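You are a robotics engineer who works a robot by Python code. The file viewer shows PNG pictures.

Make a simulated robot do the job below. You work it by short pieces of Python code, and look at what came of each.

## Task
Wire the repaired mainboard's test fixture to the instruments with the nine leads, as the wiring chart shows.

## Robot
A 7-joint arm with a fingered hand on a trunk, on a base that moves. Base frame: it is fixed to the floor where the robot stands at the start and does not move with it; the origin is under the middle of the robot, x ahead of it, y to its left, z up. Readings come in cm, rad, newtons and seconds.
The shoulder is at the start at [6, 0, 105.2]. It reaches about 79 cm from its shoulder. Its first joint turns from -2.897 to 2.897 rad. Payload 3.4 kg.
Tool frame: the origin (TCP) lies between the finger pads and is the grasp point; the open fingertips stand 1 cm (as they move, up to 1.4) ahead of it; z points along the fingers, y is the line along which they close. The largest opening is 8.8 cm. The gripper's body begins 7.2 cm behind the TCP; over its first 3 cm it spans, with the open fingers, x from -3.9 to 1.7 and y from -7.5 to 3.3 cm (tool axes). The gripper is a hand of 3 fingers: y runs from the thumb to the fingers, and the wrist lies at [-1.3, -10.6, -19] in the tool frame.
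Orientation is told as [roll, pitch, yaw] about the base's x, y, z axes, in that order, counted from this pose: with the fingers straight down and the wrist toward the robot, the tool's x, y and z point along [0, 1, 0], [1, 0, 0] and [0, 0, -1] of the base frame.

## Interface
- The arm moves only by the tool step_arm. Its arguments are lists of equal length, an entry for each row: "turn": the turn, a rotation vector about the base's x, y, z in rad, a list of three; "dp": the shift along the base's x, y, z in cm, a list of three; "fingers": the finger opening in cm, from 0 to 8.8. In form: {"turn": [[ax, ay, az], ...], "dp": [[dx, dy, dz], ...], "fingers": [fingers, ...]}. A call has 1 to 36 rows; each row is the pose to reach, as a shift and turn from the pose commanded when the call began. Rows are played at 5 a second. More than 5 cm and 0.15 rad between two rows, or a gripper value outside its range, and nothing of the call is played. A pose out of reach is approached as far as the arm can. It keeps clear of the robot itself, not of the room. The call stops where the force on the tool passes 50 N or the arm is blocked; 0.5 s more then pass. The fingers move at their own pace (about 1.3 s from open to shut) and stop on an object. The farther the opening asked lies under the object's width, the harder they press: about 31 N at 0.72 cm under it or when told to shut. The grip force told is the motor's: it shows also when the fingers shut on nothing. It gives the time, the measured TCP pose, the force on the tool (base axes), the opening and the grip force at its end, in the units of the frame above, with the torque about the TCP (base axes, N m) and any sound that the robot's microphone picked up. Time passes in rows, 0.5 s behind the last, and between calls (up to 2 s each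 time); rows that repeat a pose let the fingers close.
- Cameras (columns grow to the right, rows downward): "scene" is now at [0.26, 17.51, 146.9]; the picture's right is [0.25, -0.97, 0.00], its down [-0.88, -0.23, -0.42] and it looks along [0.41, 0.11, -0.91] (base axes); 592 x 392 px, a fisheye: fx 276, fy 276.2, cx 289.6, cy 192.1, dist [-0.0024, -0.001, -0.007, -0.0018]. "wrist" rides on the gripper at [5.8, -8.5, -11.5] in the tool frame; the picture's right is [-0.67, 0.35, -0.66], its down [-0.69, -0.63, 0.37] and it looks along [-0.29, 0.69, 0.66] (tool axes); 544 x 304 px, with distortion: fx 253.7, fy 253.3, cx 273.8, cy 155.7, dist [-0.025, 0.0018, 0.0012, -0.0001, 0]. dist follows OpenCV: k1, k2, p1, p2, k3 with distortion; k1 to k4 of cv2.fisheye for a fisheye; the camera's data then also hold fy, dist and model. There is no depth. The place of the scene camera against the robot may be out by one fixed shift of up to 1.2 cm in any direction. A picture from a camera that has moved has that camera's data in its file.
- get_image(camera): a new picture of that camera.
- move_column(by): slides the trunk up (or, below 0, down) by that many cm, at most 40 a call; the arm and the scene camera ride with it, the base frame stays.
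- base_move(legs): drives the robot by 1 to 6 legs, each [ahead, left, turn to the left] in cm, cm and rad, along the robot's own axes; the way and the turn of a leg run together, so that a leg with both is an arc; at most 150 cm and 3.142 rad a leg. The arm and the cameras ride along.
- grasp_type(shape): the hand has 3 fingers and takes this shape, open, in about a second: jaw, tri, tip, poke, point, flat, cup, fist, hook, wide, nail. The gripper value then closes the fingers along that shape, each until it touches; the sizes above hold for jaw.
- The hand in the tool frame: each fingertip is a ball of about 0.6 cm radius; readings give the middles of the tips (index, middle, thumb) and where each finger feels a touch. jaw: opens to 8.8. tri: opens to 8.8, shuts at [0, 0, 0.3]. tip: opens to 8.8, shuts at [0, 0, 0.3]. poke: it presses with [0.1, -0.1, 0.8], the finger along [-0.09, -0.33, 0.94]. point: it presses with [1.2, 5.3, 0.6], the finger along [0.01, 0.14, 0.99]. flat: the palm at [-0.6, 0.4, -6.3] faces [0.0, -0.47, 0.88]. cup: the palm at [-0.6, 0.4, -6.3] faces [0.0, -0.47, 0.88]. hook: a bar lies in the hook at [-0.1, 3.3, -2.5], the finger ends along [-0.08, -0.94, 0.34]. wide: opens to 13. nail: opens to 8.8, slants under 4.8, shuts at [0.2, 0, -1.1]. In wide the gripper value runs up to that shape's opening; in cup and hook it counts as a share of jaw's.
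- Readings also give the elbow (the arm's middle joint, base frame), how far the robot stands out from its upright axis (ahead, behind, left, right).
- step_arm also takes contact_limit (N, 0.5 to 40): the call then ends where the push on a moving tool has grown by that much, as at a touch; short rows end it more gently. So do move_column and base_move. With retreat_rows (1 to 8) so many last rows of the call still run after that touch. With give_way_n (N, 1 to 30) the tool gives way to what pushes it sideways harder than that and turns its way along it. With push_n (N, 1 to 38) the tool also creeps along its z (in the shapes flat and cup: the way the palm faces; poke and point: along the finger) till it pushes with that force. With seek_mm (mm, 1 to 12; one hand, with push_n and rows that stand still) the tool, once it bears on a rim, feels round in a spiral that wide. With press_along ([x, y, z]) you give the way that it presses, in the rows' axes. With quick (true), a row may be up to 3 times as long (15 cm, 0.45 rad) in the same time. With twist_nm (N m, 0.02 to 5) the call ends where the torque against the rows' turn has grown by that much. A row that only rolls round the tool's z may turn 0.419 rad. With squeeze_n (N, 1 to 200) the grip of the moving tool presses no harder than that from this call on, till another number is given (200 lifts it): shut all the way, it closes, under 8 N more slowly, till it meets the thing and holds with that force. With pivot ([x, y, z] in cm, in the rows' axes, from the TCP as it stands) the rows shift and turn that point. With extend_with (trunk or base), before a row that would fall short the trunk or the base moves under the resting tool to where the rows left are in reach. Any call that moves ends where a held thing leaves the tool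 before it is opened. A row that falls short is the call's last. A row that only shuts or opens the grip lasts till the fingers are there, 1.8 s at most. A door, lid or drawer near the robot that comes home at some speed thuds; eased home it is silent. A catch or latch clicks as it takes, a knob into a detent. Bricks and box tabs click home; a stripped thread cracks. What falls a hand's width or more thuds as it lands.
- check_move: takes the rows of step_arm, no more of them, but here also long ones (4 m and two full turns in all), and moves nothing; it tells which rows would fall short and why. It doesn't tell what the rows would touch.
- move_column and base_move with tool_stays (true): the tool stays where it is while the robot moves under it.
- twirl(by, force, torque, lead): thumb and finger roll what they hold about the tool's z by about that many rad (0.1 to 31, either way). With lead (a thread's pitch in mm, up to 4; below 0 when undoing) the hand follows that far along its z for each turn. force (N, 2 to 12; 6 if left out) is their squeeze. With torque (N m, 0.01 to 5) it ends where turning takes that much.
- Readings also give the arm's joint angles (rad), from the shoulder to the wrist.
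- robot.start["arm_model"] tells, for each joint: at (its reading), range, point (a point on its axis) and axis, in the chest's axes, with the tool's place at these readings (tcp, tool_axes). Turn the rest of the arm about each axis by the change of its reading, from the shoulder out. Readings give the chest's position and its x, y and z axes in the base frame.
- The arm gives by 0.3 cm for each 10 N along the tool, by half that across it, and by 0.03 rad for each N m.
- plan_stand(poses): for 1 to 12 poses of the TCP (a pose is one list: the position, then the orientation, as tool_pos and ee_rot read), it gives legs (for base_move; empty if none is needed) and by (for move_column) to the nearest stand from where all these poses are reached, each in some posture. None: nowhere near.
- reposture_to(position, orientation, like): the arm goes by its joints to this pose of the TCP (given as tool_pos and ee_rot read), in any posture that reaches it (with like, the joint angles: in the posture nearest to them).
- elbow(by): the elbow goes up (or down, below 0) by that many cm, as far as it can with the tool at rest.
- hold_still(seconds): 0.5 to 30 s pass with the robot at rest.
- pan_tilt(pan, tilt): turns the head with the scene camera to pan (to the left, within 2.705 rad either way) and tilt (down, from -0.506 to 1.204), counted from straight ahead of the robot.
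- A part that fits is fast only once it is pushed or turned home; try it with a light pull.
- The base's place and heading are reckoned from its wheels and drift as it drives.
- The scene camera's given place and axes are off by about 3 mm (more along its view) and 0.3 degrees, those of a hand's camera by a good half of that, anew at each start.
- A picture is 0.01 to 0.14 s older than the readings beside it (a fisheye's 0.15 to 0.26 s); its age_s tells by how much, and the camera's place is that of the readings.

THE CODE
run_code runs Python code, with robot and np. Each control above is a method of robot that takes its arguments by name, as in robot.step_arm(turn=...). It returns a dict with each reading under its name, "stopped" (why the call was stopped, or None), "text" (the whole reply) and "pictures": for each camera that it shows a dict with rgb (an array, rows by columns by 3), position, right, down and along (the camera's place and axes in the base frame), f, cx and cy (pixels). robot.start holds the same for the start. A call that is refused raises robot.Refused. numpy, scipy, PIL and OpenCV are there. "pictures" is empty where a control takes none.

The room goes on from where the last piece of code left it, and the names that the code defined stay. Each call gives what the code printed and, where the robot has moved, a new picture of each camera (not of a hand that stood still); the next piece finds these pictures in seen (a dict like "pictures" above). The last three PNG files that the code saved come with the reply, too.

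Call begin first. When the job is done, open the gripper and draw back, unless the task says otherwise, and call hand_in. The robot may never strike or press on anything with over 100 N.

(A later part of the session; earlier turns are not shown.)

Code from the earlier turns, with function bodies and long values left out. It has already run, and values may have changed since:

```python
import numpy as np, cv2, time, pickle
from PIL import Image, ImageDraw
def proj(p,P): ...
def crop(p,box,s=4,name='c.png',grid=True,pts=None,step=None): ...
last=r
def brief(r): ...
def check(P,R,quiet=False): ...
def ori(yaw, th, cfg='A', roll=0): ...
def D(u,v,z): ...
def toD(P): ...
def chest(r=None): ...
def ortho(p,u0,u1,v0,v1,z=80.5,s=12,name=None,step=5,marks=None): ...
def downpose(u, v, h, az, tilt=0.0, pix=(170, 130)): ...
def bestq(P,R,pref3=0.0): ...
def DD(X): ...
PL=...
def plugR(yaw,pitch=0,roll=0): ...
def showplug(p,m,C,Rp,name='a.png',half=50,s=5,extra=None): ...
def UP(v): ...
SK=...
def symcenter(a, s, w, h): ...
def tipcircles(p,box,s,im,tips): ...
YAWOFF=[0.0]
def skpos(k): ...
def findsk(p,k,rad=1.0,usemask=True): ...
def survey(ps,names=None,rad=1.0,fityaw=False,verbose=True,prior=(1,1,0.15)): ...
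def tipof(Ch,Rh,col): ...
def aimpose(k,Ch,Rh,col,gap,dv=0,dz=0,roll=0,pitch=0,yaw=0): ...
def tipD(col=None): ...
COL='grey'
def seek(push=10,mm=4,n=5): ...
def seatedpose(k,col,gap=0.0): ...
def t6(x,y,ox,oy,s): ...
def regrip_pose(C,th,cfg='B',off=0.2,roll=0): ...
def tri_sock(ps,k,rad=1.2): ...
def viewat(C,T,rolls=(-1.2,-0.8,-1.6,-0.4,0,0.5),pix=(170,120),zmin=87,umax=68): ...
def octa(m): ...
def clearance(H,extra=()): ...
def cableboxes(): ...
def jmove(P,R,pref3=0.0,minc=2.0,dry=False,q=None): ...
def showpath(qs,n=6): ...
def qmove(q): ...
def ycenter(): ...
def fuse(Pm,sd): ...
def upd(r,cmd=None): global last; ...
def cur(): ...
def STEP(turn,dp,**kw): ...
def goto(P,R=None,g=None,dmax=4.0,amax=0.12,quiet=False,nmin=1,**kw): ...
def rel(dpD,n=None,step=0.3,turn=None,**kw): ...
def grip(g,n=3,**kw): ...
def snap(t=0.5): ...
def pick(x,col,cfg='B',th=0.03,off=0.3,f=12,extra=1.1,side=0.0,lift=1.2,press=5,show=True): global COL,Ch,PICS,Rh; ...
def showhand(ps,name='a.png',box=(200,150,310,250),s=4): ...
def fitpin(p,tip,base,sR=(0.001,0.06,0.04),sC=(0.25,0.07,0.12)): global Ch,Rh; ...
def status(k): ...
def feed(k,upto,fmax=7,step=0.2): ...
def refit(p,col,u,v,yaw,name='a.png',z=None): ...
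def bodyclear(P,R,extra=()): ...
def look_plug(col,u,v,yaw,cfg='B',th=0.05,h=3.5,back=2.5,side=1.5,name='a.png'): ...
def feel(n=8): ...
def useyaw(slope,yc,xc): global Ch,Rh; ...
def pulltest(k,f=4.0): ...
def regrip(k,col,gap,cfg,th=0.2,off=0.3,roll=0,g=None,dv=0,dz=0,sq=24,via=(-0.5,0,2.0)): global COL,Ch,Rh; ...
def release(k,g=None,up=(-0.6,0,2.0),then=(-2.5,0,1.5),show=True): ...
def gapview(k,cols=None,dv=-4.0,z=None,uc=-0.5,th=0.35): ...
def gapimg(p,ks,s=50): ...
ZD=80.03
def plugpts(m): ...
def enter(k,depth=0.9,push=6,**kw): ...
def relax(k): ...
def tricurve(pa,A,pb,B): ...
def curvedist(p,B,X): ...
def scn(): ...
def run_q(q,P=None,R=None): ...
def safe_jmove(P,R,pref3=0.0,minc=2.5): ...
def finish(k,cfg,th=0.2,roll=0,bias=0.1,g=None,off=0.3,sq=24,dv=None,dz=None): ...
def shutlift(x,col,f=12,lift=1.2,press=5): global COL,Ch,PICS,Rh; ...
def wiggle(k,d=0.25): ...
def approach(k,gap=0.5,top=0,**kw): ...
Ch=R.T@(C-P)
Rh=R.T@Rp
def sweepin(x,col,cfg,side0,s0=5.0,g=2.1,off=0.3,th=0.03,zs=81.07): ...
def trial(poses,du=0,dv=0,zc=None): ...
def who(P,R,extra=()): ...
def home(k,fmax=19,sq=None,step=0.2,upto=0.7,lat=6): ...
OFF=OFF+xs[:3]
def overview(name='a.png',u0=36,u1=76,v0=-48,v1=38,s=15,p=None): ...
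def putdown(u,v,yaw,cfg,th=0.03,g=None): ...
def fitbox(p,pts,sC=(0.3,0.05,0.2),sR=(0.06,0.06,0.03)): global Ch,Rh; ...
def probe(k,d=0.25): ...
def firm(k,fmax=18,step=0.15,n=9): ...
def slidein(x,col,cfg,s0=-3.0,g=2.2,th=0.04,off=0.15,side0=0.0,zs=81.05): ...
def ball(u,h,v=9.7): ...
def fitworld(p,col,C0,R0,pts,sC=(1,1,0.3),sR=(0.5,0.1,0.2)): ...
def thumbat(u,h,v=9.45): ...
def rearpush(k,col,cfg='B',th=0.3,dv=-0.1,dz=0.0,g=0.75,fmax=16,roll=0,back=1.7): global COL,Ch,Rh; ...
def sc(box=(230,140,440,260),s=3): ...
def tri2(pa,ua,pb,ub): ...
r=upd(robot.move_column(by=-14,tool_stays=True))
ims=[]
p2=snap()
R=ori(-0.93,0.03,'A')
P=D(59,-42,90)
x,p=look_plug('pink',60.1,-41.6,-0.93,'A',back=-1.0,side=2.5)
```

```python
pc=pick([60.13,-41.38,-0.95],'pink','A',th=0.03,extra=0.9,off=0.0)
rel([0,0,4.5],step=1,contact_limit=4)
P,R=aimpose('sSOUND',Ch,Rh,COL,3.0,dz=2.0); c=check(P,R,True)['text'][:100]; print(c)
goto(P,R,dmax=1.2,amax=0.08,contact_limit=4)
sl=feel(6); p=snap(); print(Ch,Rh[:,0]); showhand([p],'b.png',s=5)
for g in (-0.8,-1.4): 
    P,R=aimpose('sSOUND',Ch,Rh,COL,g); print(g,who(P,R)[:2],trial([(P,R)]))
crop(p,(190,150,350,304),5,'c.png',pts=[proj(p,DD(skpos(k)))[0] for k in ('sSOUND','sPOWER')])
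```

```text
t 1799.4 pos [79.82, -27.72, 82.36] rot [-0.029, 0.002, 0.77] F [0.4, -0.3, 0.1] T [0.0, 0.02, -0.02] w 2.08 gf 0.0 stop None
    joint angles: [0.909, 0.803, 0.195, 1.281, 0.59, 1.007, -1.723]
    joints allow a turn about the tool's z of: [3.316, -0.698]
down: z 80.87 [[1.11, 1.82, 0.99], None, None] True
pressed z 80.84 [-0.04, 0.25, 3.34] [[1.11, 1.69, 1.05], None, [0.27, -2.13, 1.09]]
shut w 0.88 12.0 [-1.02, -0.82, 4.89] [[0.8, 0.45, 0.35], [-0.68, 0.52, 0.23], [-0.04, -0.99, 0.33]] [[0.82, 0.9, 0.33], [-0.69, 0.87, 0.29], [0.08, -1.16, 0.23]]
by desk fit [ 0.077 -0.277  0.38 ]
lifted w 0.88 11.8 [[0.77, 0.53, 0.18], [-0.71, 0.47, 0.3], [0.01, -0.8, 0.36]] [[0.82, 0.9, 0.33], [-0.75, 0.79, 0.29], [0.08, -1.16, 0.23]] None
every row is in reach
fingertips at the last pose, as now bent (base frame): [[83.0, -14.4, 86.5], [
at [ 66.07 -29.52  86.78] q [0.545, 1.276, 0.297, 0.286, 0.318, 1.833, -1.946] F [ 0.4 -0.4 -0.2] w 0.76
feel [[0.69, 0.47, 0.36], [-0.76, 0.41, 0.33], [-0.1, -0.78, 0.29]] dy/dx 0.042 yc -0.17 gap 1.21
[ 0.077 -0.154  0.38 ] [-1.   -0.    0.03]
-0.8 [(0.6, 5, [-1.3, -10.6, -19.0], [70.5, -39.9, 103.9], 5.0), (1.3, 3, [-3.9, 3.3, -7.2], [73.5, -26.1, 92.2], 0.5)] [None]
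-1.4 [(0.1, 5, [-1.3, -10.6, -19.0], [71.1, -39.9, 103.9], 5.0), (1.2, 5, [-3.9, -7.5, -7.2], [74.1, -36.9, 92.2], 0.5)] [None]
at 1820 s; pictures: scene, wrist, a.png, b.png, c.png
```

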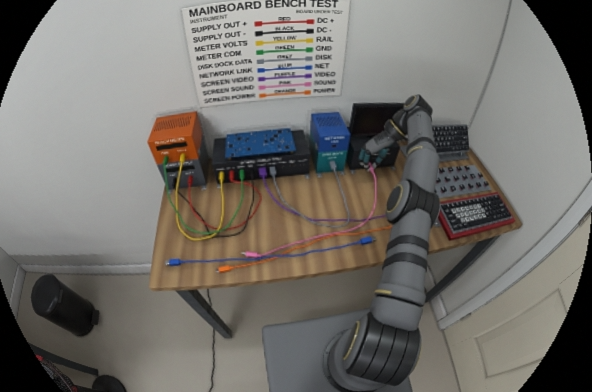

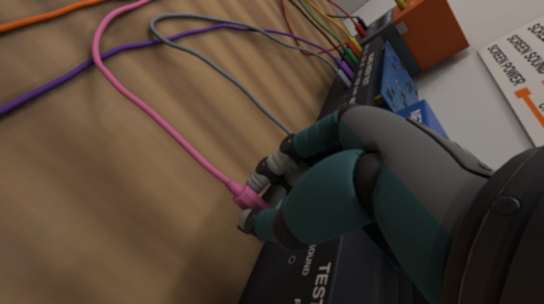

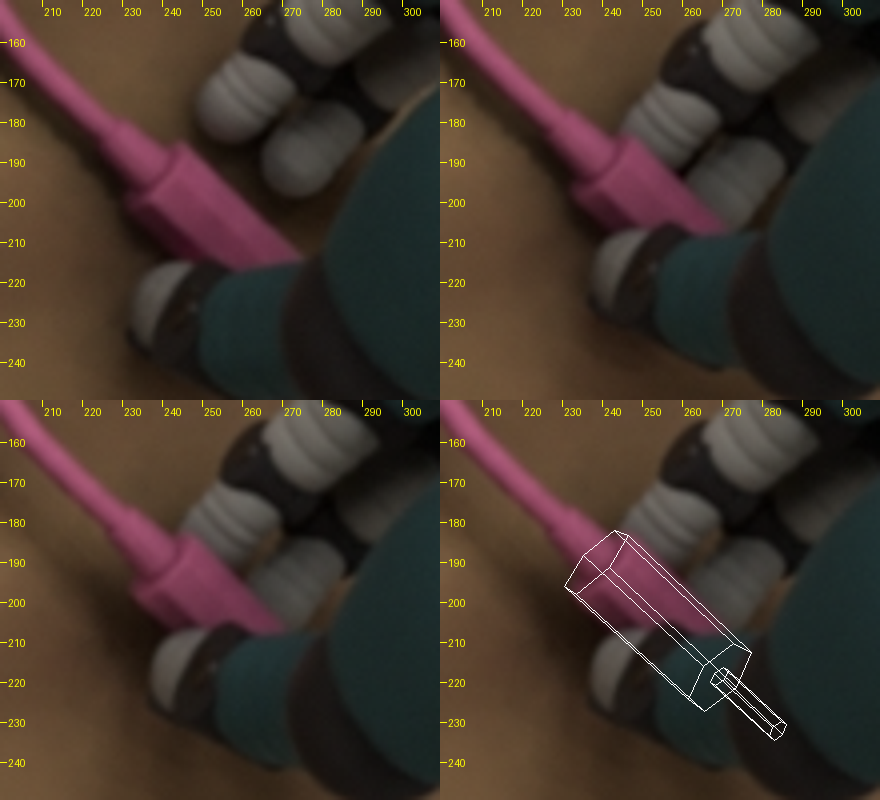

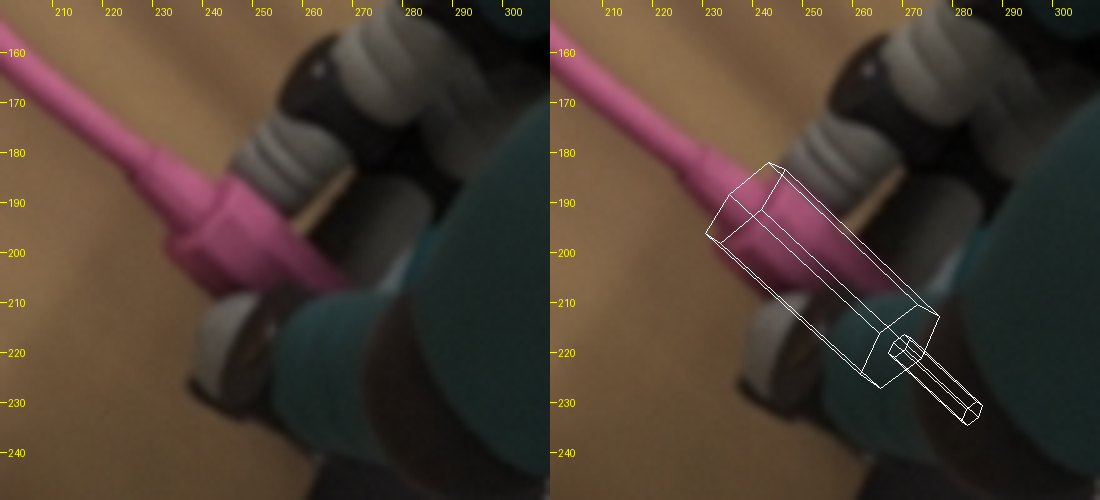

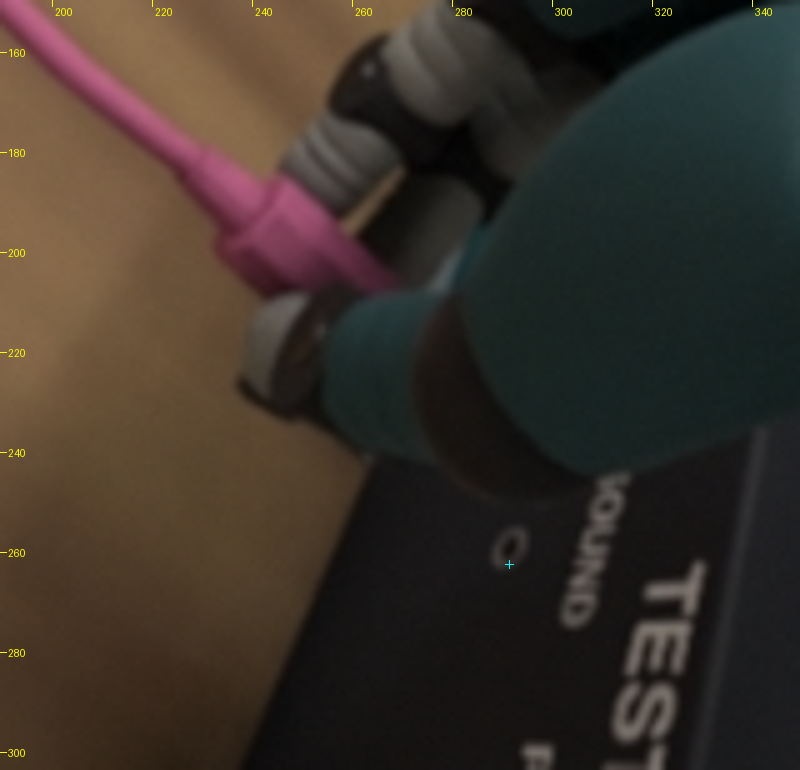

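```python
useyaw(*sl[:3]); Ch[0]-=0.15
rel([-2.5,0,0.5],step=1)
r=upd(robot.base_move(legs=[[4.7,-11,0]],tool_stays=True)); print(r['stopped'],toD(chest()[0]),toD(cur()[0]),r['joint angles'],r['gripper_width'])
SV=[]
for g,dv,dz in ((5,3,3),(3,-3.5,4),(2.2,1.2,2.5)):
    P,R=aimpose('sSOUND',Ch,Rh,COL,g,dv=dv,dz=dz,pitch=0.04); goto(P,R,dmax=2,quiet=True,contact_limit=4); SV.append(snap())
p=SV[-1]; print(last['gripper_width'],last['touch'])
Image.fromarray(np.hstack([np.array(crop(q,(200,184,380,304),3,None,pts=[proj(q,DD(skpos(k)))[0] for k in ('sSOUND','sPOWER','sVIDEO')])) for q in SV])).save('c.png')
xs=survey(SV,['sSOUND','sPOWER','sVIDEO'],rad=0.6,prior=(0.3,0.5,0.1))
for g in (-0.8,): 
    P,R=aimpose('sSOUND',Ch,Rh,COL,g,pitch=0.04); print(g,who(P,R)[:2],trial([(P,R)]))
```

```text
tip in tool [-2.679 -0.28   0.463]
None [ 15.446 -24.091  97.53 ] [ 63.424 -29.97   87.26 ] [0.656, 0.583, 0.393, 1.511, 0.428, 1.29, -2.04] 0.68
0.72 [[0.67, 0.54, 0.42], [-0.81, 0.55, 0.37], [-0.13, -0.82, 0.35]]
no sockets seen
-0.8 [(1.1, 3, [-3.9, 3.3, -7.2], [72.9, -25.9, 92.2], 0.5), (1.1, 5, [-1.3, -10.6, -19.0], [70.0, -39.9, 103.8], 5.0)] [(0.66, 1.35)]
at 1833 s; pictures: scene, wrist, c.png
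```

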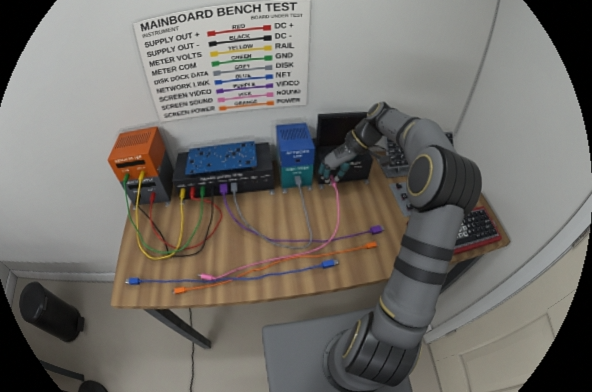

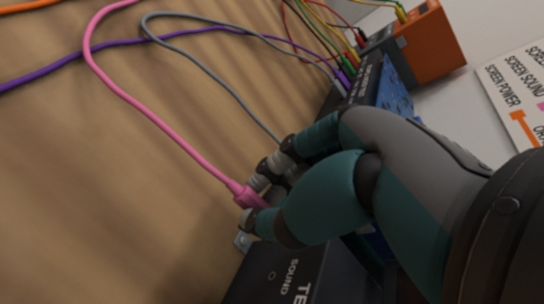

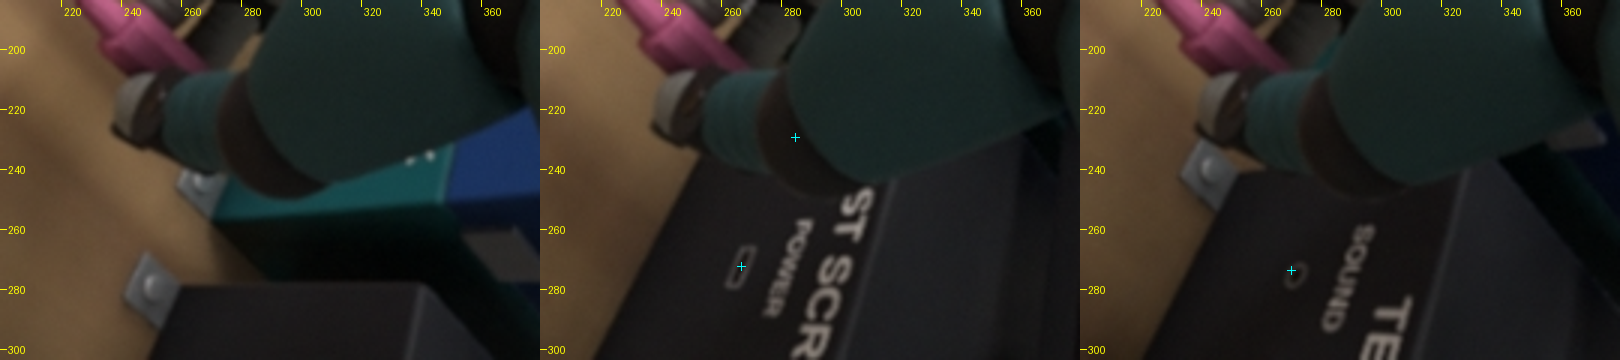

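```python
t=enter('sSOUND',depth=0.75,pitch=0.04,dv=-0.03); print(last['gripper_force'])
```

```text
in,left,up [-0.45  0.04  0.03] F [-0.1  0.2 -0.1] T [0.   0.02 0.01] w 0.73 touch [[0.7, 0.54, 0.4], [-0.79, 0.48, 0.44], [-0.04, -0.8, 0.35]]  
  in,left,up [-0.25 -0.    0.01] F [ 0.9 -0.4 -0.4] T [ 0.02 -0.02  0.01] w 0.73 touch [[0.69, 0.43, 0.45], [-0.88, 0.5, 0.37], [-0.14, -0.73, 0.28]]  
  in,left,up [-0.06 -0.02 -0.01] F [-0.7 -0.5 -0.7] T [-0.01 -0.04  0.02] w 0.73 touch [[0.67, 0.55, 0.37], [-0.85, 0.49, 0.34], [-0.05, -0.84, 0.29]]  
  in,left,up [ 0.12 -0.01 -0.06] F [-0.6  0.4  0.6] T [-0.01 -0.01  0.01] w 0.73 touch [[0.7, 0.52, 0.41], [-0.81, 0.52, 0.42], [-0.1, -0.75, 0.34]]  
  in,left,up [ 0.2  -0.01 -0.08] F [-5.8  0.3 -0.3] T [0.04 0.05 0.  ] w 0.73 touch [[0.72, 0.49, 0.37], [-0.82, 0.51, 0.43], [-0.11, -0.81, 0.29]]  
face contact, seek
t 1852.2 pos [87.7, -14.77, 84.75] rot [-0.065, 0.007, 1.761] F [-4.9, -0.1, 2.0] T [-0.04, 0.07, -0.02] w 0.74 gf 11.7 stop stopped in row 5: it sank and bears again, or is held from two sides; the commanded pose is now the measured one
    mean force: [-2.68, -0.26, -0.09]
    touch: [[0.68, 0.5, 0.45], [-0.83, 0.55, 0.36], [0.03, -0.79, 0.34]]
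    joint angles: [0.534, 0.855, 0.384, 1.145, 0.346, 1.342, -2.0]
    joints allow a turn about the tool's z of: [4.363, -0.698]
    the tool went since the first touch: [0.85, -0.03, 0.22]
    stopped in row 5: it sank and bears again, or is held from two sides; the commanded pose is now the measured one
  in,left,up [ 1.   -0.12  0.01] F [-2.7  0.1 -0.1] T [-0.03  0.08 -0.02] w 0.74 touch [[0.68, 0.5, 0.45], [-0.83, 0.55, 0.36], [0.03, -0.79, 0.34]]  stopped in row 5: it sank and bears again, or is h
11.7
at 1852 s; pictures: scene, wrist
```

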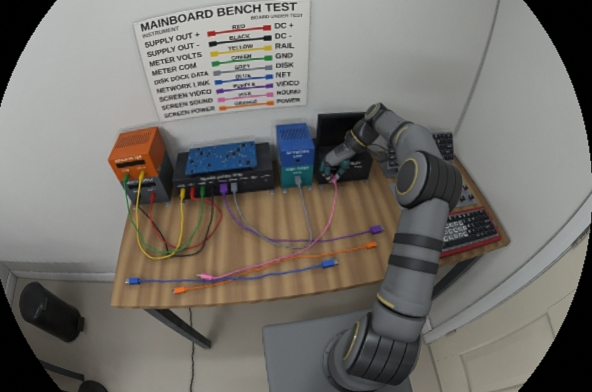

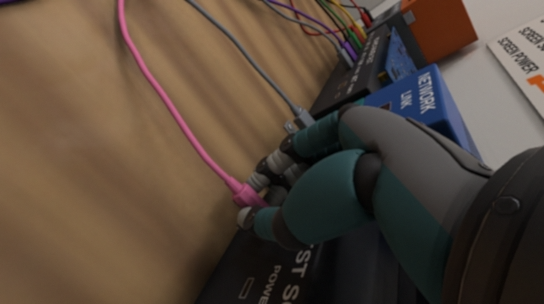

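```python
ok=finish('sSOUND','A',th=0.22,bias=0.1,off=0.1,dz=-0.08,dv=-0.08)
```

```text
in,left,up [ 0.87 -0.13  0.05] F [-1.  -0.2  2.2] T [ 0.    0.01 -0.03] w 0.75 touch [[0.69, 0.48, 0.41], [-0.85, 0.54, 0.34], [-0.23, -0.79, 0.37]]  
  in,left,up [ 0.88 -0.12  0.01] F [-0.2  0.2  0.7] T [ 0.01 -0.02  0.02] w 2.01 touch None  
Ch [-0.125 -0.093  0.363]
  in,left,up [ 0.77 -0.1  -0.08] F [-1.9  1.7  0.2] T [-0.   -0.01  0.05] w 0.71 touch [[0.79, 0.44, 0.19], [-1.04, 0.63, 0.3], [-0.03, -0.7, 0.21]]  
  in,left,up [ 0.85 -0.02 -0.06] F [-9.2  3.3 -0.3] T [-0.02 -0.01  0.16] w 0.87 touch [[0.01, 0.63, 0.25], [-0.99, 0.6, 0.25], [0.04, -0.7, 0.11]]  
  in,left,up [ 0.92 -0.02 -0.07] F [-9.8  2.2  0. ] T [-0.01  0.02  0.07] w 0.79 touch [[0.08, 0.5, 0.21], [-0.96, 0.59, 0.24], [0.0, -0.72, 0.12]]  
  in,left,up [ 1.12 -0.11 -0.13] F [-12.6   0.1  -0.7] T [-0.02  0.02  0.03] w 0.77 touch [[0.09, 0.57, 0.23], [-0.47, 0.71, 0.25], [-0.03, -0.69, 0.08]]  
  in,left,up [ 1.13 -0.11 -0.18] F [-15.2  -0.5   0. ] T [-0.02 -0.03 -0.03] w 0.8 touch [[0.25, 0.44, 0.21], [-0.63, 0.55, 0.29], [0.0, -0.68, 0.1]]  
  in,left,up [ 1.37 -0.16 -0.16] F [-12.   -0.8   0.7] T [ 0.02 -0.02 -0.02] w 0.69 touch [[0.79, 0.47, 0.19], [-0.86, 0.72, 0.34], [-0.05, -0.65, 0.07]]  
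  in,left,up [ 1.57 -0.21 -0.23] F [-11.3  -1.    0. ] T [ 0.03 -0.05 -0.05] w 0.73 touch [[0.75, 0.57, 0.15], [-0.92, 0.61, 0.27], [-0.06, -0.73, 0.18]] snap 
SNAP grip 24.3
at 1865 s; pictures: scene, wrist
```

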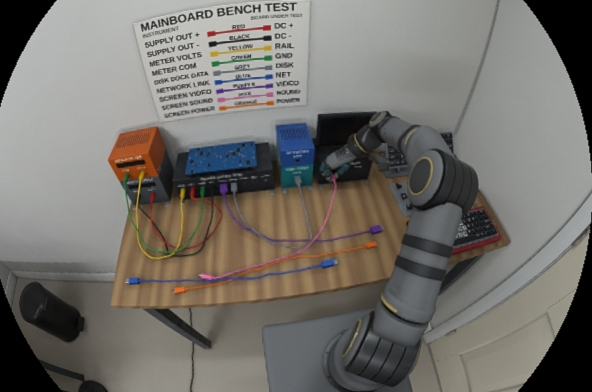

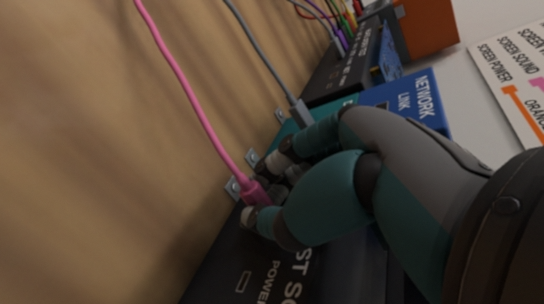

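```python
firm('sSOUND',fmax=14,n=2); pulltest('sSOUND'); p=release('sSOUND',g=2.0,up=(-0.6,0,2.0),then=(-2.0,1.0,1.2))
rel([-6,0,5],step=2,contact_limit=5)
SV=[]
for tgt,yaw,th in (((60,-38,90),0.25,0.55),((60,-33,90),-0.4,0.55),((60,-18,91),0.2,0.55),((61,-8,91),-0.3,0.55),((61,-11,91),0.6,0.55)):
    P,R=D(*tgt),ori(yaw,th,'B')
    try:
        if not SV: safe_jmove(P,R)
        else:
            c=check(P,R,True)['text']
            if 'every row' in c and bodyclear(P,R)>2: goto(P,R,quiet=True,contact_limit=6)
            else: print('skip',tgt,c[:80]); continue
        SV.append(snap())
    except RuntimeError as e: print(tgt,e)
xs=survey(SV,['SOUND','NET','POWER','LINK','sPOWER','sVIDEO'],rad=0.8,fityaw=True); print(OFF,YAWOFF)
```

```text
in,left,up [ 1.62 -0.23 -0.24] F [-14.   -0.2  -1.2] T [ 0.02  0.04 -0.02] w 0.74 touch [[0.66, 0.56, 0.15], [-0.92, 0.58, 0.37], [-0.15, -0.69, 0.11]]  
  in,left,up [ 1.65 -0.18 -0.17] F [-16.3  -1.1  -0.2] T [-0.02 -0.01  0.02] w 0.74 touch [[0.72, 0.7, 0.06], [-0.93, 0.61, 0.31], [-0.06, -0.71, 0.16]]  
  in,left,up [ 1.26 -0.14 -0.2 ] F [ 8.1 -1.3 -0.5] T [-0.01 -0.02 -0.03] w 0.68 touch [[0.63, 0.51, 0.17], [-0.87, 0.57, 0.2], [-0.2, -0.71, 0.09]]  
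  in,left,up [ 1.41 -0.12 -0.07] F [ 0.5 -0.7 -1. ] T [-0.02 -0.02  0.05] w 2.05 touch None  
  at [ 55.9 -38.1  96.1] [0.459, -0.405, 0.145, 2.454, -0.663, 0.393, 1.731]
  at [ 60.  -38.   90.1] [0.368, -0.101, 0.12, 2.409, -1.36, 0.333, 2.477]
   0 sPOWER [0.04 0.39] 0.97 [1.6 1.2]
   0 sVIDEO [0.13 0.4 ] 0.98 [1.5 1. ]
   1 sPOWER [0.08 0.22] 0.97 [-0.3 -0.3]
   1 sVIDEO [0.14 0.23] 0.96 [-0.2 -0.3]
   2 POWER [-0.1   0.11] 0.98 [-1.1  0. ]
   2 LINK [ 0.01 -0.05] 0.99 [-0.7 -1.6]
   2 sPOWER [0.16 0.  ] 0.94 [ 0.  -1.1]
   2 sVIDEO [0.19 0.01] 0.93 [ 0. -1.]
   3 SOUND [-0.02  0.32] 0.98 [-0.1  0.8]
   3 NET [0.01 0.29] 0.98 [-0.4  0.8]
   3 POWER [0.05 0.28] 0.97 [-0.4  0.6]
   3 LINK [0.15 0.06] 0.94 [-0.8 -0.7]
   4 SOUND [0.1 0.4] 0.99 [2.8 1.1]
   4 NET [0.14 0.37] 0.98 [2.3 0.9]
   4 POWER [0.18 0.36] 0.98 [2.  0.8]
   4 LINK [0.4  0.13] 0.98 [ 2.6 -0.2]
survey shift [ 0.148 -0.061 -0.024  0.   ] 16
[ 0.063  0.155 -0.083] [0.002]
at 1908 s; pictures: scene, wrist, a.png
```

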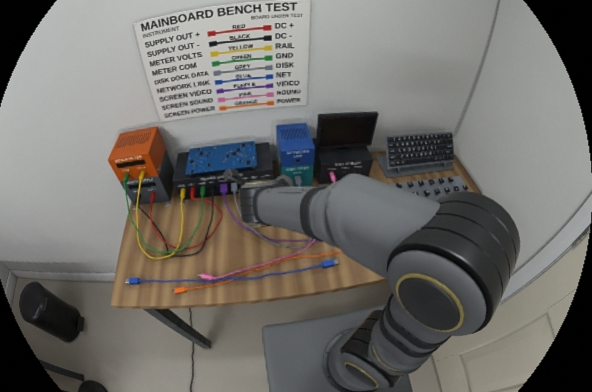

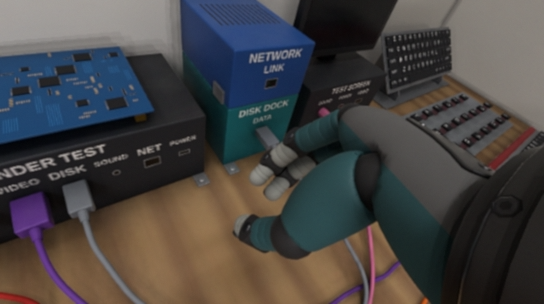

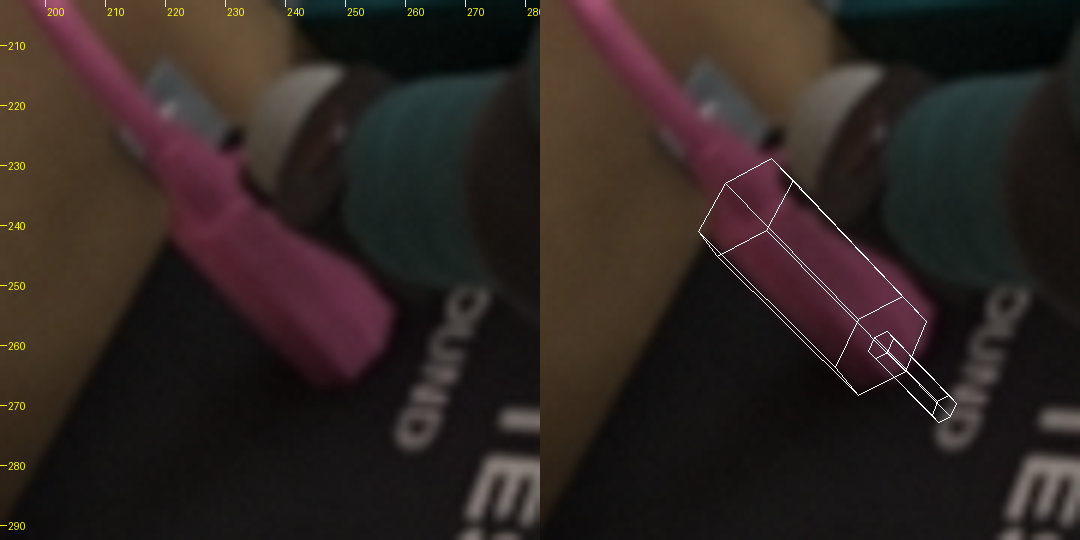

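```python
OFF=OFF+np.array([0.03,-0.16,-0.02]); SK['LINK']=(-19.7,90.72)
rel([-6,2,5],step=2,contact_limit=5)
R=ori(1.6,0.04,'B'); print(trial([(D(46.5,7,81),R),(D(45,4,85),R),(D(45,4,91),R)]))
safe_jmove(D(45,4,91),R); p=snap(); ortho(p,40,54,-2,18,z=80.5,s=45,name='a.png',step=1)
```

```text
[(0.36, 0.6), (0.24, 0.66), (0.32, 0.8)]
  at [45.1  3.9 91. ] [-0.969, -0.105, 0.133, 2.246, -0.784, 0.791, 1.59]
at 1914 s; pictures: scene, wrist, a.png
```

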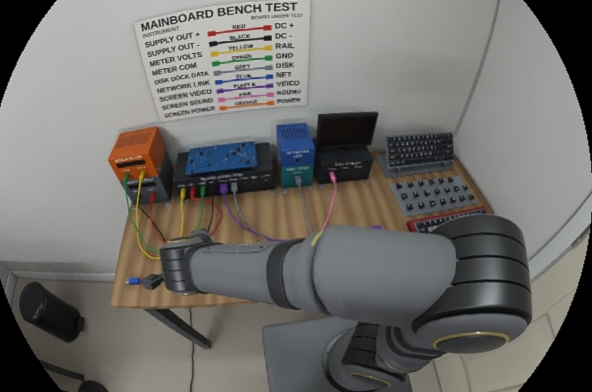

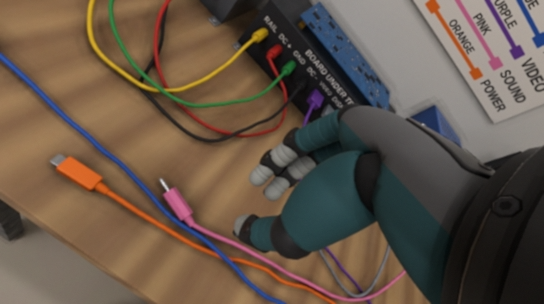

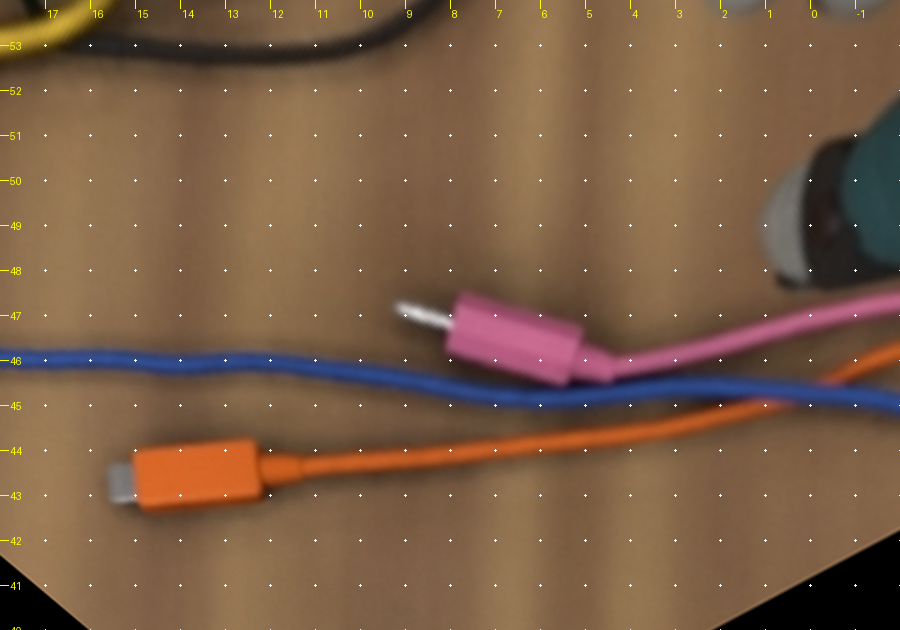

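```python
x=[46.38,6.55,1.3]
c,a,R=sweepin(x,'pink','B',-0.2,s0=4.6,g=2.1)
goto(D(*(c-a*0.1),81.05),R,dmax=0.3,quiet=True,contact_limit=4); brief(last); p2=snap()
showplug(p2,PL['pink'],D(x[0],x[1],ZD+0.56),plugR(x[2]),half=45,s=5)
```

```text
landed 80.99 None
t 1931.5 pos [59.49, 17.18, 81.06] rot [0.03, 0.002, -0.124] F [0.6, -0.7, 0.8] T [0.0, 0.03, 0.02] w 1.97 gf 0.0 stop None
    joint angles: [-1.136, 0.321, 0.009, 2.103, -0.939, 0.824, 2.122]
    joints allow a turn about the tool's z of: [2.443, -0.873]
at 1932 s; pictures: scene, wrist, b.png, a.png
```

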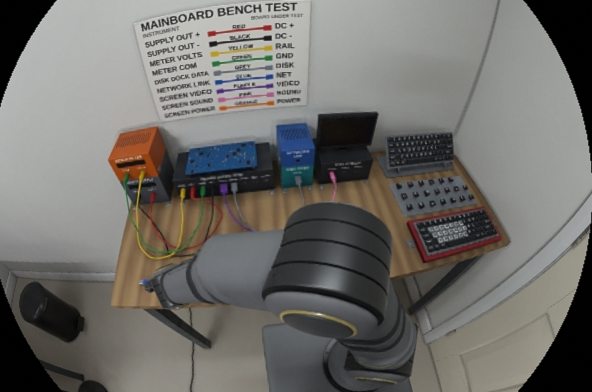

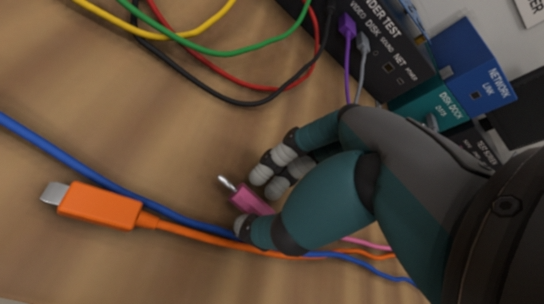

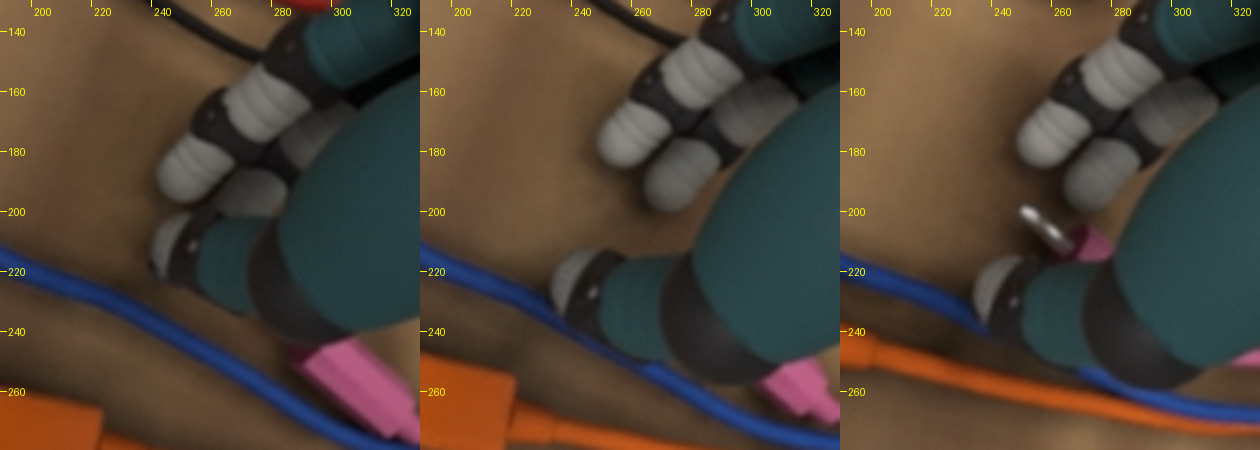

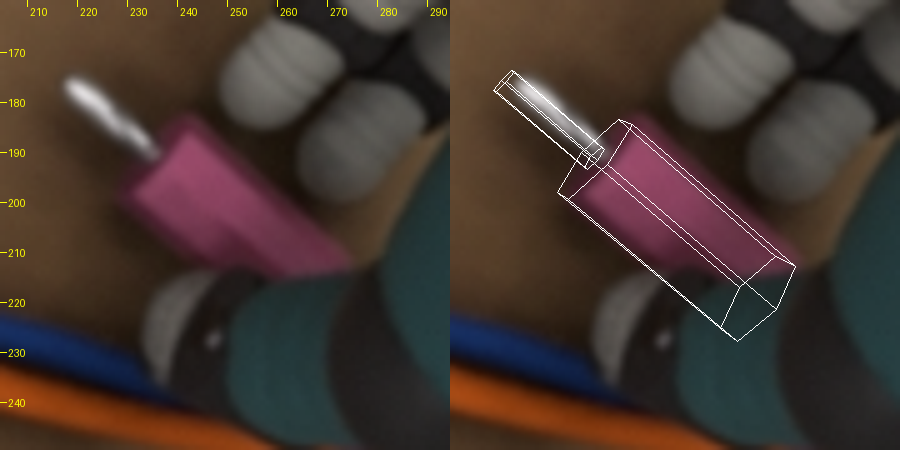

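```python
pc=shutlift([46.45,6.4,1.3],'pink')
rel([1,-1,6],step=1.2,contact_limit=4)
goto(D(55,0,93),ori(0.6,0.03,'B'),dmax=2,amax=0.1)
P,R=aimpose('SOUND',Ch,Rh,COL,6,dz=3); print(check(P,R,True)['text'][:40]); goto(P,R,dmax=1.5,amax=0.1,contact_limit=4)
p=snap(); showhand([p],'b.png',box=(205,155,295,235),s=8); print(last['gripper_width'],last['touch'])
crop(p,(100,60,300,240),4,'c.png',pts=[proj(p,DD(skpos(k)))[0] for k in ('SOUND','NET','POWER')])
P,R=aimpose('SOUND',Ch,Rh,COL,-1.0)
for zc in (97.5,103):
    sh=np.array([0,0,zc-chest()[0][2]]); q=bestq(P-sh,R); print(zc,None if q is None else np.round(q,2))
```

```text
pressed z 81.09 [0.1, -0.56, 3.13] None
shut w 0.78 11.8 [0.87, 0.0, 3.21] [[0.58, 0.49, 0.39], [-0.85, 0.52, 0.26], [0.01, -0.88, 0.29]] [[0.71, 0.73, 0.27], [-0.79, 0.79, 0.34], [-0.04, -1.25, 0.15]]
by desk fit [ 0.056 -0.214  0.406]
lifted w 0.77 11.6 [[0.7, 0.38, 0.36], [-0.79, 0.41, 0.32], [0.02, -0.91, 0.24]] [[0.71, 0.73, 0.27], [-0.79, 0.79, 0.34], [-0.04, -1.25, 0.15]] None
at [54.98  0.02 92.98] q [-0.967, 0.312, -0.094, 1.676, -0.609, 1.368, 2.046] F [ 0.2 -0.3 -0.6] w 0.77
every row is in reach
fingertips at the 
at [63.28 -5.01 87.83] q [-0.775, 0.723, -0.209, 1.236, -0.405, 1.562, 2.253] F [0.3 0.3 0.7] w 0.77
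0.77 [[0.63, 0.4, 0.29], [-0.77, 0.4, 0.31], [-0.04, -0.91, 0.2]]
97.5 [-0.66  1.06 -0.22  0.75 -0.37  1.66  2.13]
103 [-0.67  1.14 -0.25  0.79 -0.34  1.55  2.18]
at 1948 s; pictures: scene, wrist, a.png, b.png, c.png
```

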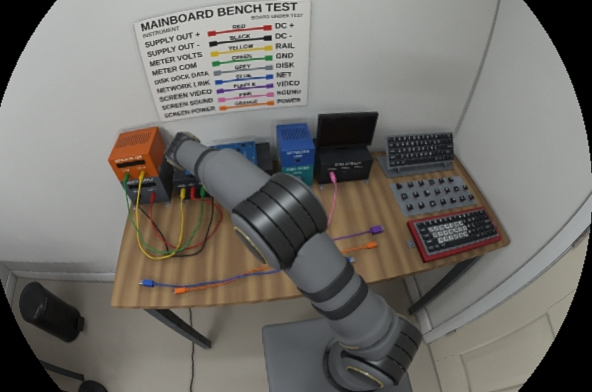

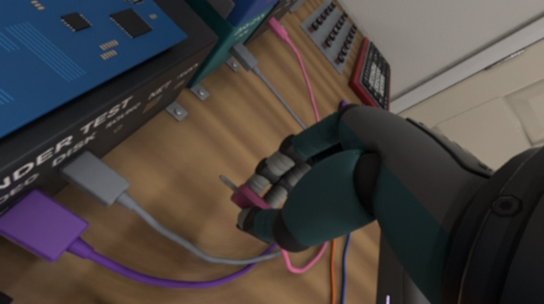

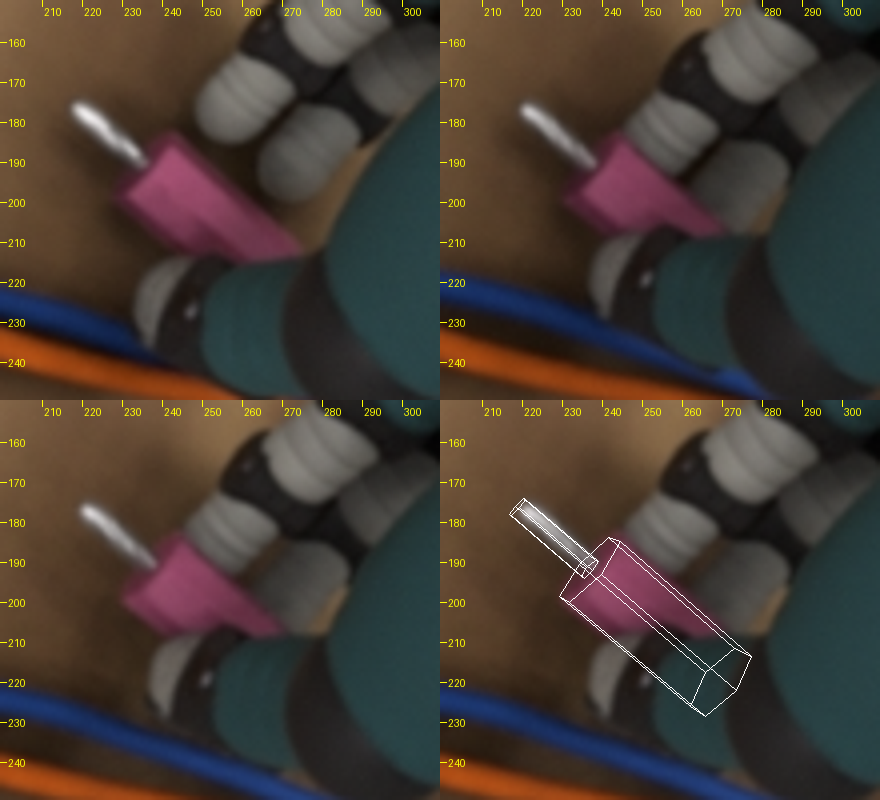

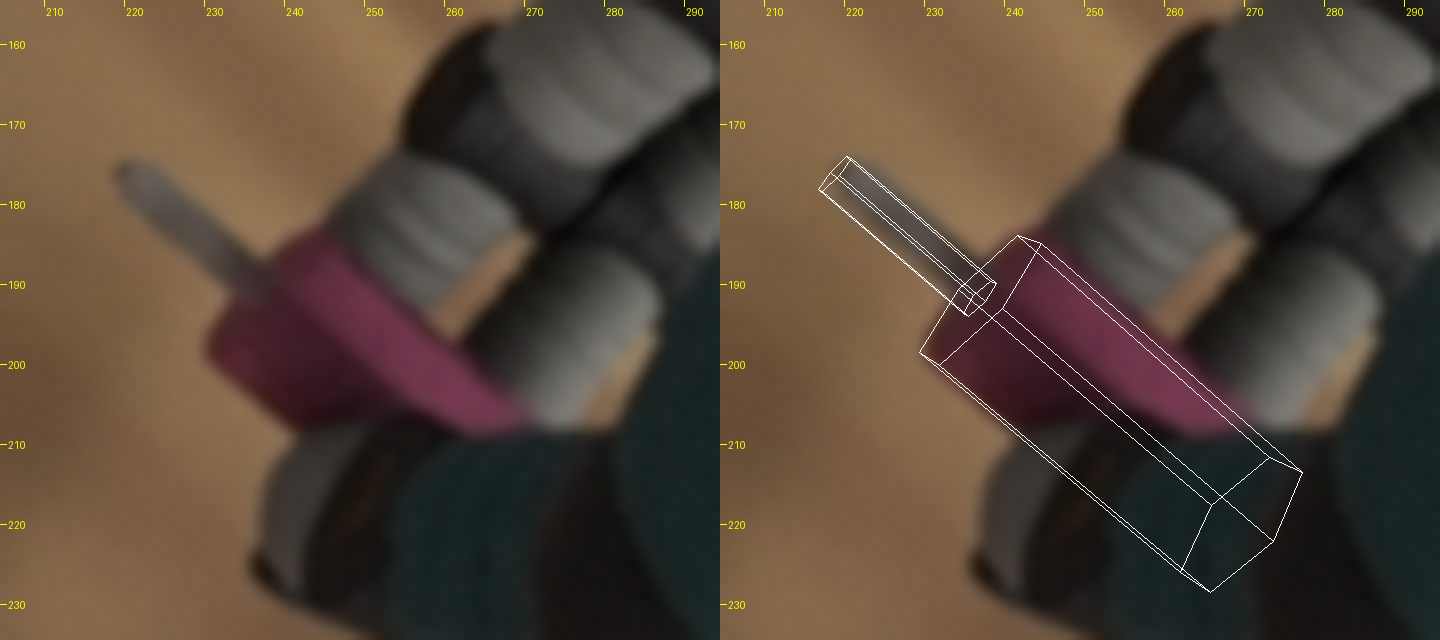

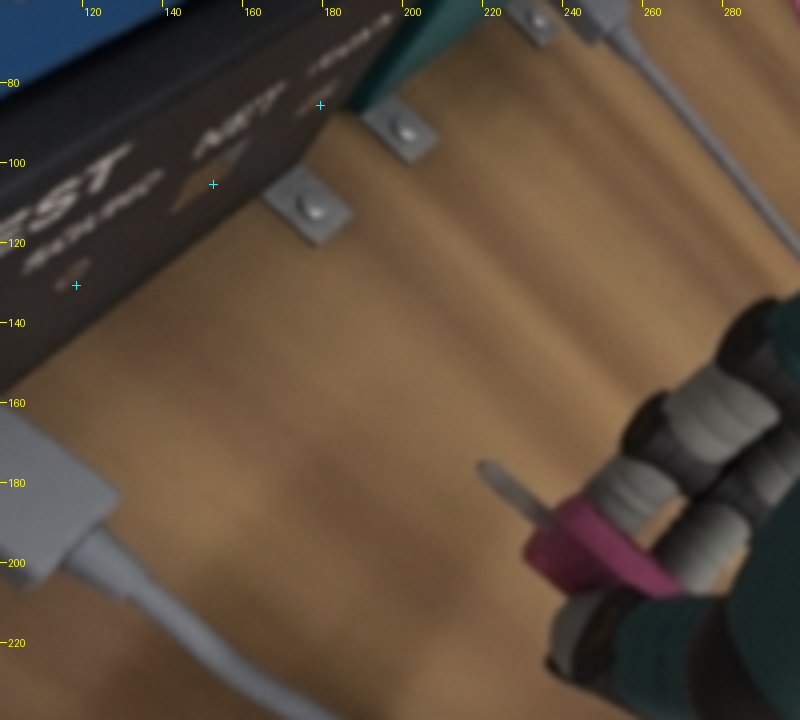

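```python
OFF[0]+=0.13
fitpin(p,(219.2,175.2),(237.0,190.7))
t=enter('SOUND',depth=0.7,top=2.2,dv=0.0); print(last['gripper_force'])
```

```text
shift [ 0.038  0.017 -0.023] turn deg [ 0.    -0.586 -0.319] res [-0.1 -0.1  0.   0.2]
Ch [ 0.094 -0.233  0.382] tip [ 2.854 -0.221  0.44 ]
  in,left,up [-0.56 -0.09 -0.01] F [-0.2  0.2  0.2] T [0.   0.01 0.01] w 0.77 touch [[0.63, 0.38, 0.36], [-0.82, 0.39, 0.28], [0.01, -0.87, 0.23]]  
  in,left,up [-0.35 -0.07 -0.03] F [0.5 0.5 0.4] T [-0.02  0.    0.01] w 0.77 touch [[0.7, 0.39, 0.28], [-0.83, 0.4, 0.21], [0.07, -0.88, 0.17]]  
  in,left,up [-0.13 -0.06 -0.02] F [-0.6 -0.3  0.5] T [ 0.01 -0.01 -0.05] w 0.77 touch [[0.66, 0.33, 0.34], [-0.8, 0.38, 0.27], [-0.01, -0.96, 0.2]]  
  in,left,up [ 0.11 -0.04 -0.04] F [-0.9  0.   0.1] T [ 0.02 -0.02 -0.03] w 0.77 touch [[0.69, 0.41, 0.26], [-0.86, 0.4, 0.37], [0.07, -0.92, 0.19]]  
  in,left,up [ 0.33 -0.05 -0.03] F [-1.2 -0.   0.3] T [-0.   -0.01 -0.02] w 0.77 touch [[0.71, 0.4, 0.29], [-0.77, 0.48, 0.26], [0.0, -0.94, 0.19]]  
  in,left,up [ 0.53 -0.05 -0.07] F [-2.4 -0.1  0.3] T [ 0.01 -0.   -0.01] w 0.77 touch [[0.65, 0.32, 0.28], [-0.8, 0.43, 0.28], [-0.08, -0.85, 0.25]]  
  in,left,up [ 0.66 -0.16  0.01] F [-3.9  0.1  0.6] T [-0.01 -0.01  0.04] w 0.79 touch [[0.67, 0.38, 0.31], [-0.78, 0.48, 0.2], [-0.06, -0.95, 0.19]]  
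  in,left,up [ 0.82 -0.12 -0.02] F [-4.7  0.1  0.6] T [-0.    0.06  0.01] w 0.79 touch [[0.71, 0.39, 0.27], [-0.84, 0.54, 0.31], [-0.03, -0.82, 0.2]]  
12.3
at 1961 s; pictures: scene, wrist
```

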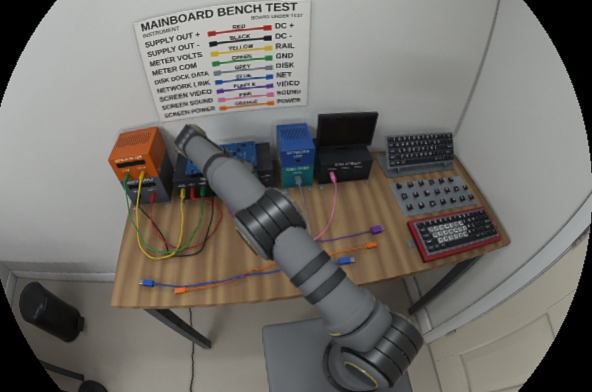

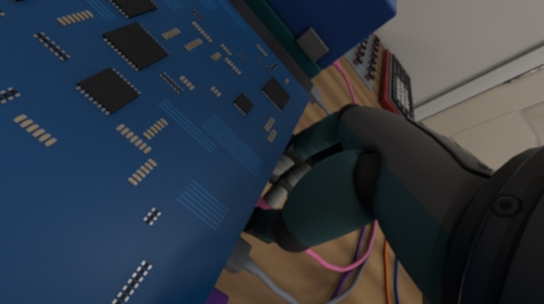

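```python
ok=finish('SOUND','B',th=0.2,bias=0.05,off=0.25,g=1.65,dz=-0.03,dv=-0.08)
```

```text
in,left,up [ 0.76 -0.1  -0.03] F [-0.6 -1.4  0.1] T [0.01 0.02 0.  ] w 0.79 touch [[0.74, 0.44, 0.34], [-0.73, 0.42, 0.4], [0.03, -0.92, 0.21]]  
  in,left,up [ 0.79 -0.1  -0.04] F [-0.3 -0.4  0.2] T [ 0.05 -0.04  0.03] w 1.59 touch [None, None, [0.01, -2.5, -0.05]]  
Ch [ 0.236 -0.129  0.369]
  in,left,up [ 0.71 -0.1  -0.03] F [-2.6 -2.9  0.5] T [-0.02 -0.02 -0.05] w 0.42 touch [[0.88, 0.38, 0.41], [-0.71, 0.38, 0.19], [0.04, -0.89, 0.22]]  
  in,left,up [ 0.83 -0.2  -0.02] F [-6.  -3.2  0.7] T [-0.   -0.03 -0.09] w 0.42 touch [[0.94, 0.37, 0.41], [-0.71, 0.44, 0.21], [-0.04, -0.9, 0.25]]  
  in,left,up [ 0.86 -0.24 -0.01] F [-8.  -3.5  1.1] T [-0.04 -0.   -0.09] w 0.42 touch [[0.92, 0.43, 0.46], [-0.7, 0.41, 0.14], [0.02, -0.92, 0.2]]  
  in,left,up [ 1.07 -0.14 -0.09] F [-8.7 -1.2  1. ] T [-0.02  0.    0.  ] w 0.42 touch [[0.69, 0.32, 0.44], [-0.97, 0.43, 0.18], [-0.17, -0.91, 0.21]]  
  in,left,up [ 1.2  -0.2  -0.01] F [-12.1  -2.    0.9] T [-0.03  0.03 -0.04] w 0.37 touch [[0.67, 0.46, 0.4], [-1.01, 0.45, 0.22], [-0.27, -0.89, 0.18]]  
  in,left,up [ 1.35 -0.22 -0.07] F [-9.9 -1.1 -0.8] T [ 0.01  0.03 -0.04] w 0.35 touch [[0.71, 0.39, 0.34], [-0.54, 0.41, 0.14], [-0.03, -0.96, 0.19]] snap 
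SNAP grip 24.2
at 1972 s; pictures: scene, wrist
```

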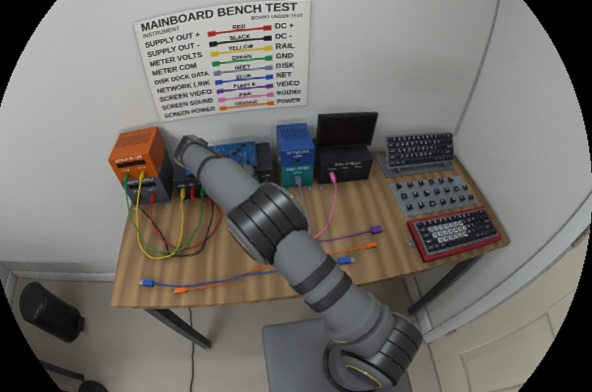

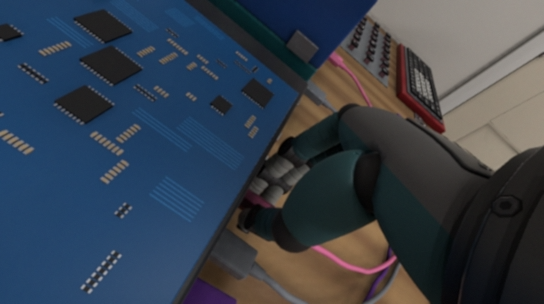

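```python
firm('SOUND',fmax=14,n=3); pulltest('SOUND'); p=release('SOUND',g=1.5,up=(-0.8,-0.1,1.8),then=(-0.3,0,1.5),show=False)
P,R=gapview('SOUND',dv=-1.0,uc=-0.7); goto(P,R,quiet=True,dmax=1.5,contact_limit=4); p=snap()
Image.fromarray(gapimg(p,['DISK','SOUND'],s=70)).save('a.png')
rel([-8,-3,6],step=2,contact_limit=5)
P,R=downpose(54,-30,113,-0.8); safe_jmove(P,R); p2=snap()
ortho(p2,38,74,-52,4,z=80.5,s=20,name='b.png'); overview('c.png')
```

```text
in,left,up [ 1.4  -0.24 -0.1 ] F [-11.9  -1.3   0.8] T [0.03 0.01 0.01] w 0.33 touch [[0.82, 0.41, 0.37], [-0.61, 0.45, 0.19], [-0.17, -0.85, 0.22]]  
  in,left,up [ 1.42 -0.25 -0.12] F [-12.1  -0.7   0.8] T [-0.   -0.01 -0.03] w 0.36 touch [[0.85, 0.39, 0.3], [-0.6, 0.41, 0.16], [-0.07, -0.91, 0.1]]  
  in,left,up [ 1.69 -0.22 -0.05] F [-13.6  -2.2  -0.3] T [ 0.01  0.02 -0.08] w 0.39 touch [[0.52, 0.41, 0.44], [-0.7, 0.35, 0.22], [-0.33, -0.84, 0.22]]  
  in,left,up [ 1.55 -0.04 -0.1 ] F [4.1 0.3 0.9] T [-0.03 -0.05  0.01] w 0.44 touch [[0.51, 0.35, 0.28], [-0.66, 0.45, 0.17], [-0.22, -0.96, 0.17]]  
  in,left,up [ 1.55 -0.07 -0.11] F [ 0.6 -1.   0.6] T [-0.01 -0.03  0.  ] w 1.69 touch [None, None, [-0.18, -2.58, -0.25]]  
  at [ 52.4 -27.6  97.8] [0.37, -0.321, -0.017, 2.197, 0.291, 1.072, 1.063]
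at 1993 s; pictures: scene, wrist, a.png, b.png, c.png
```

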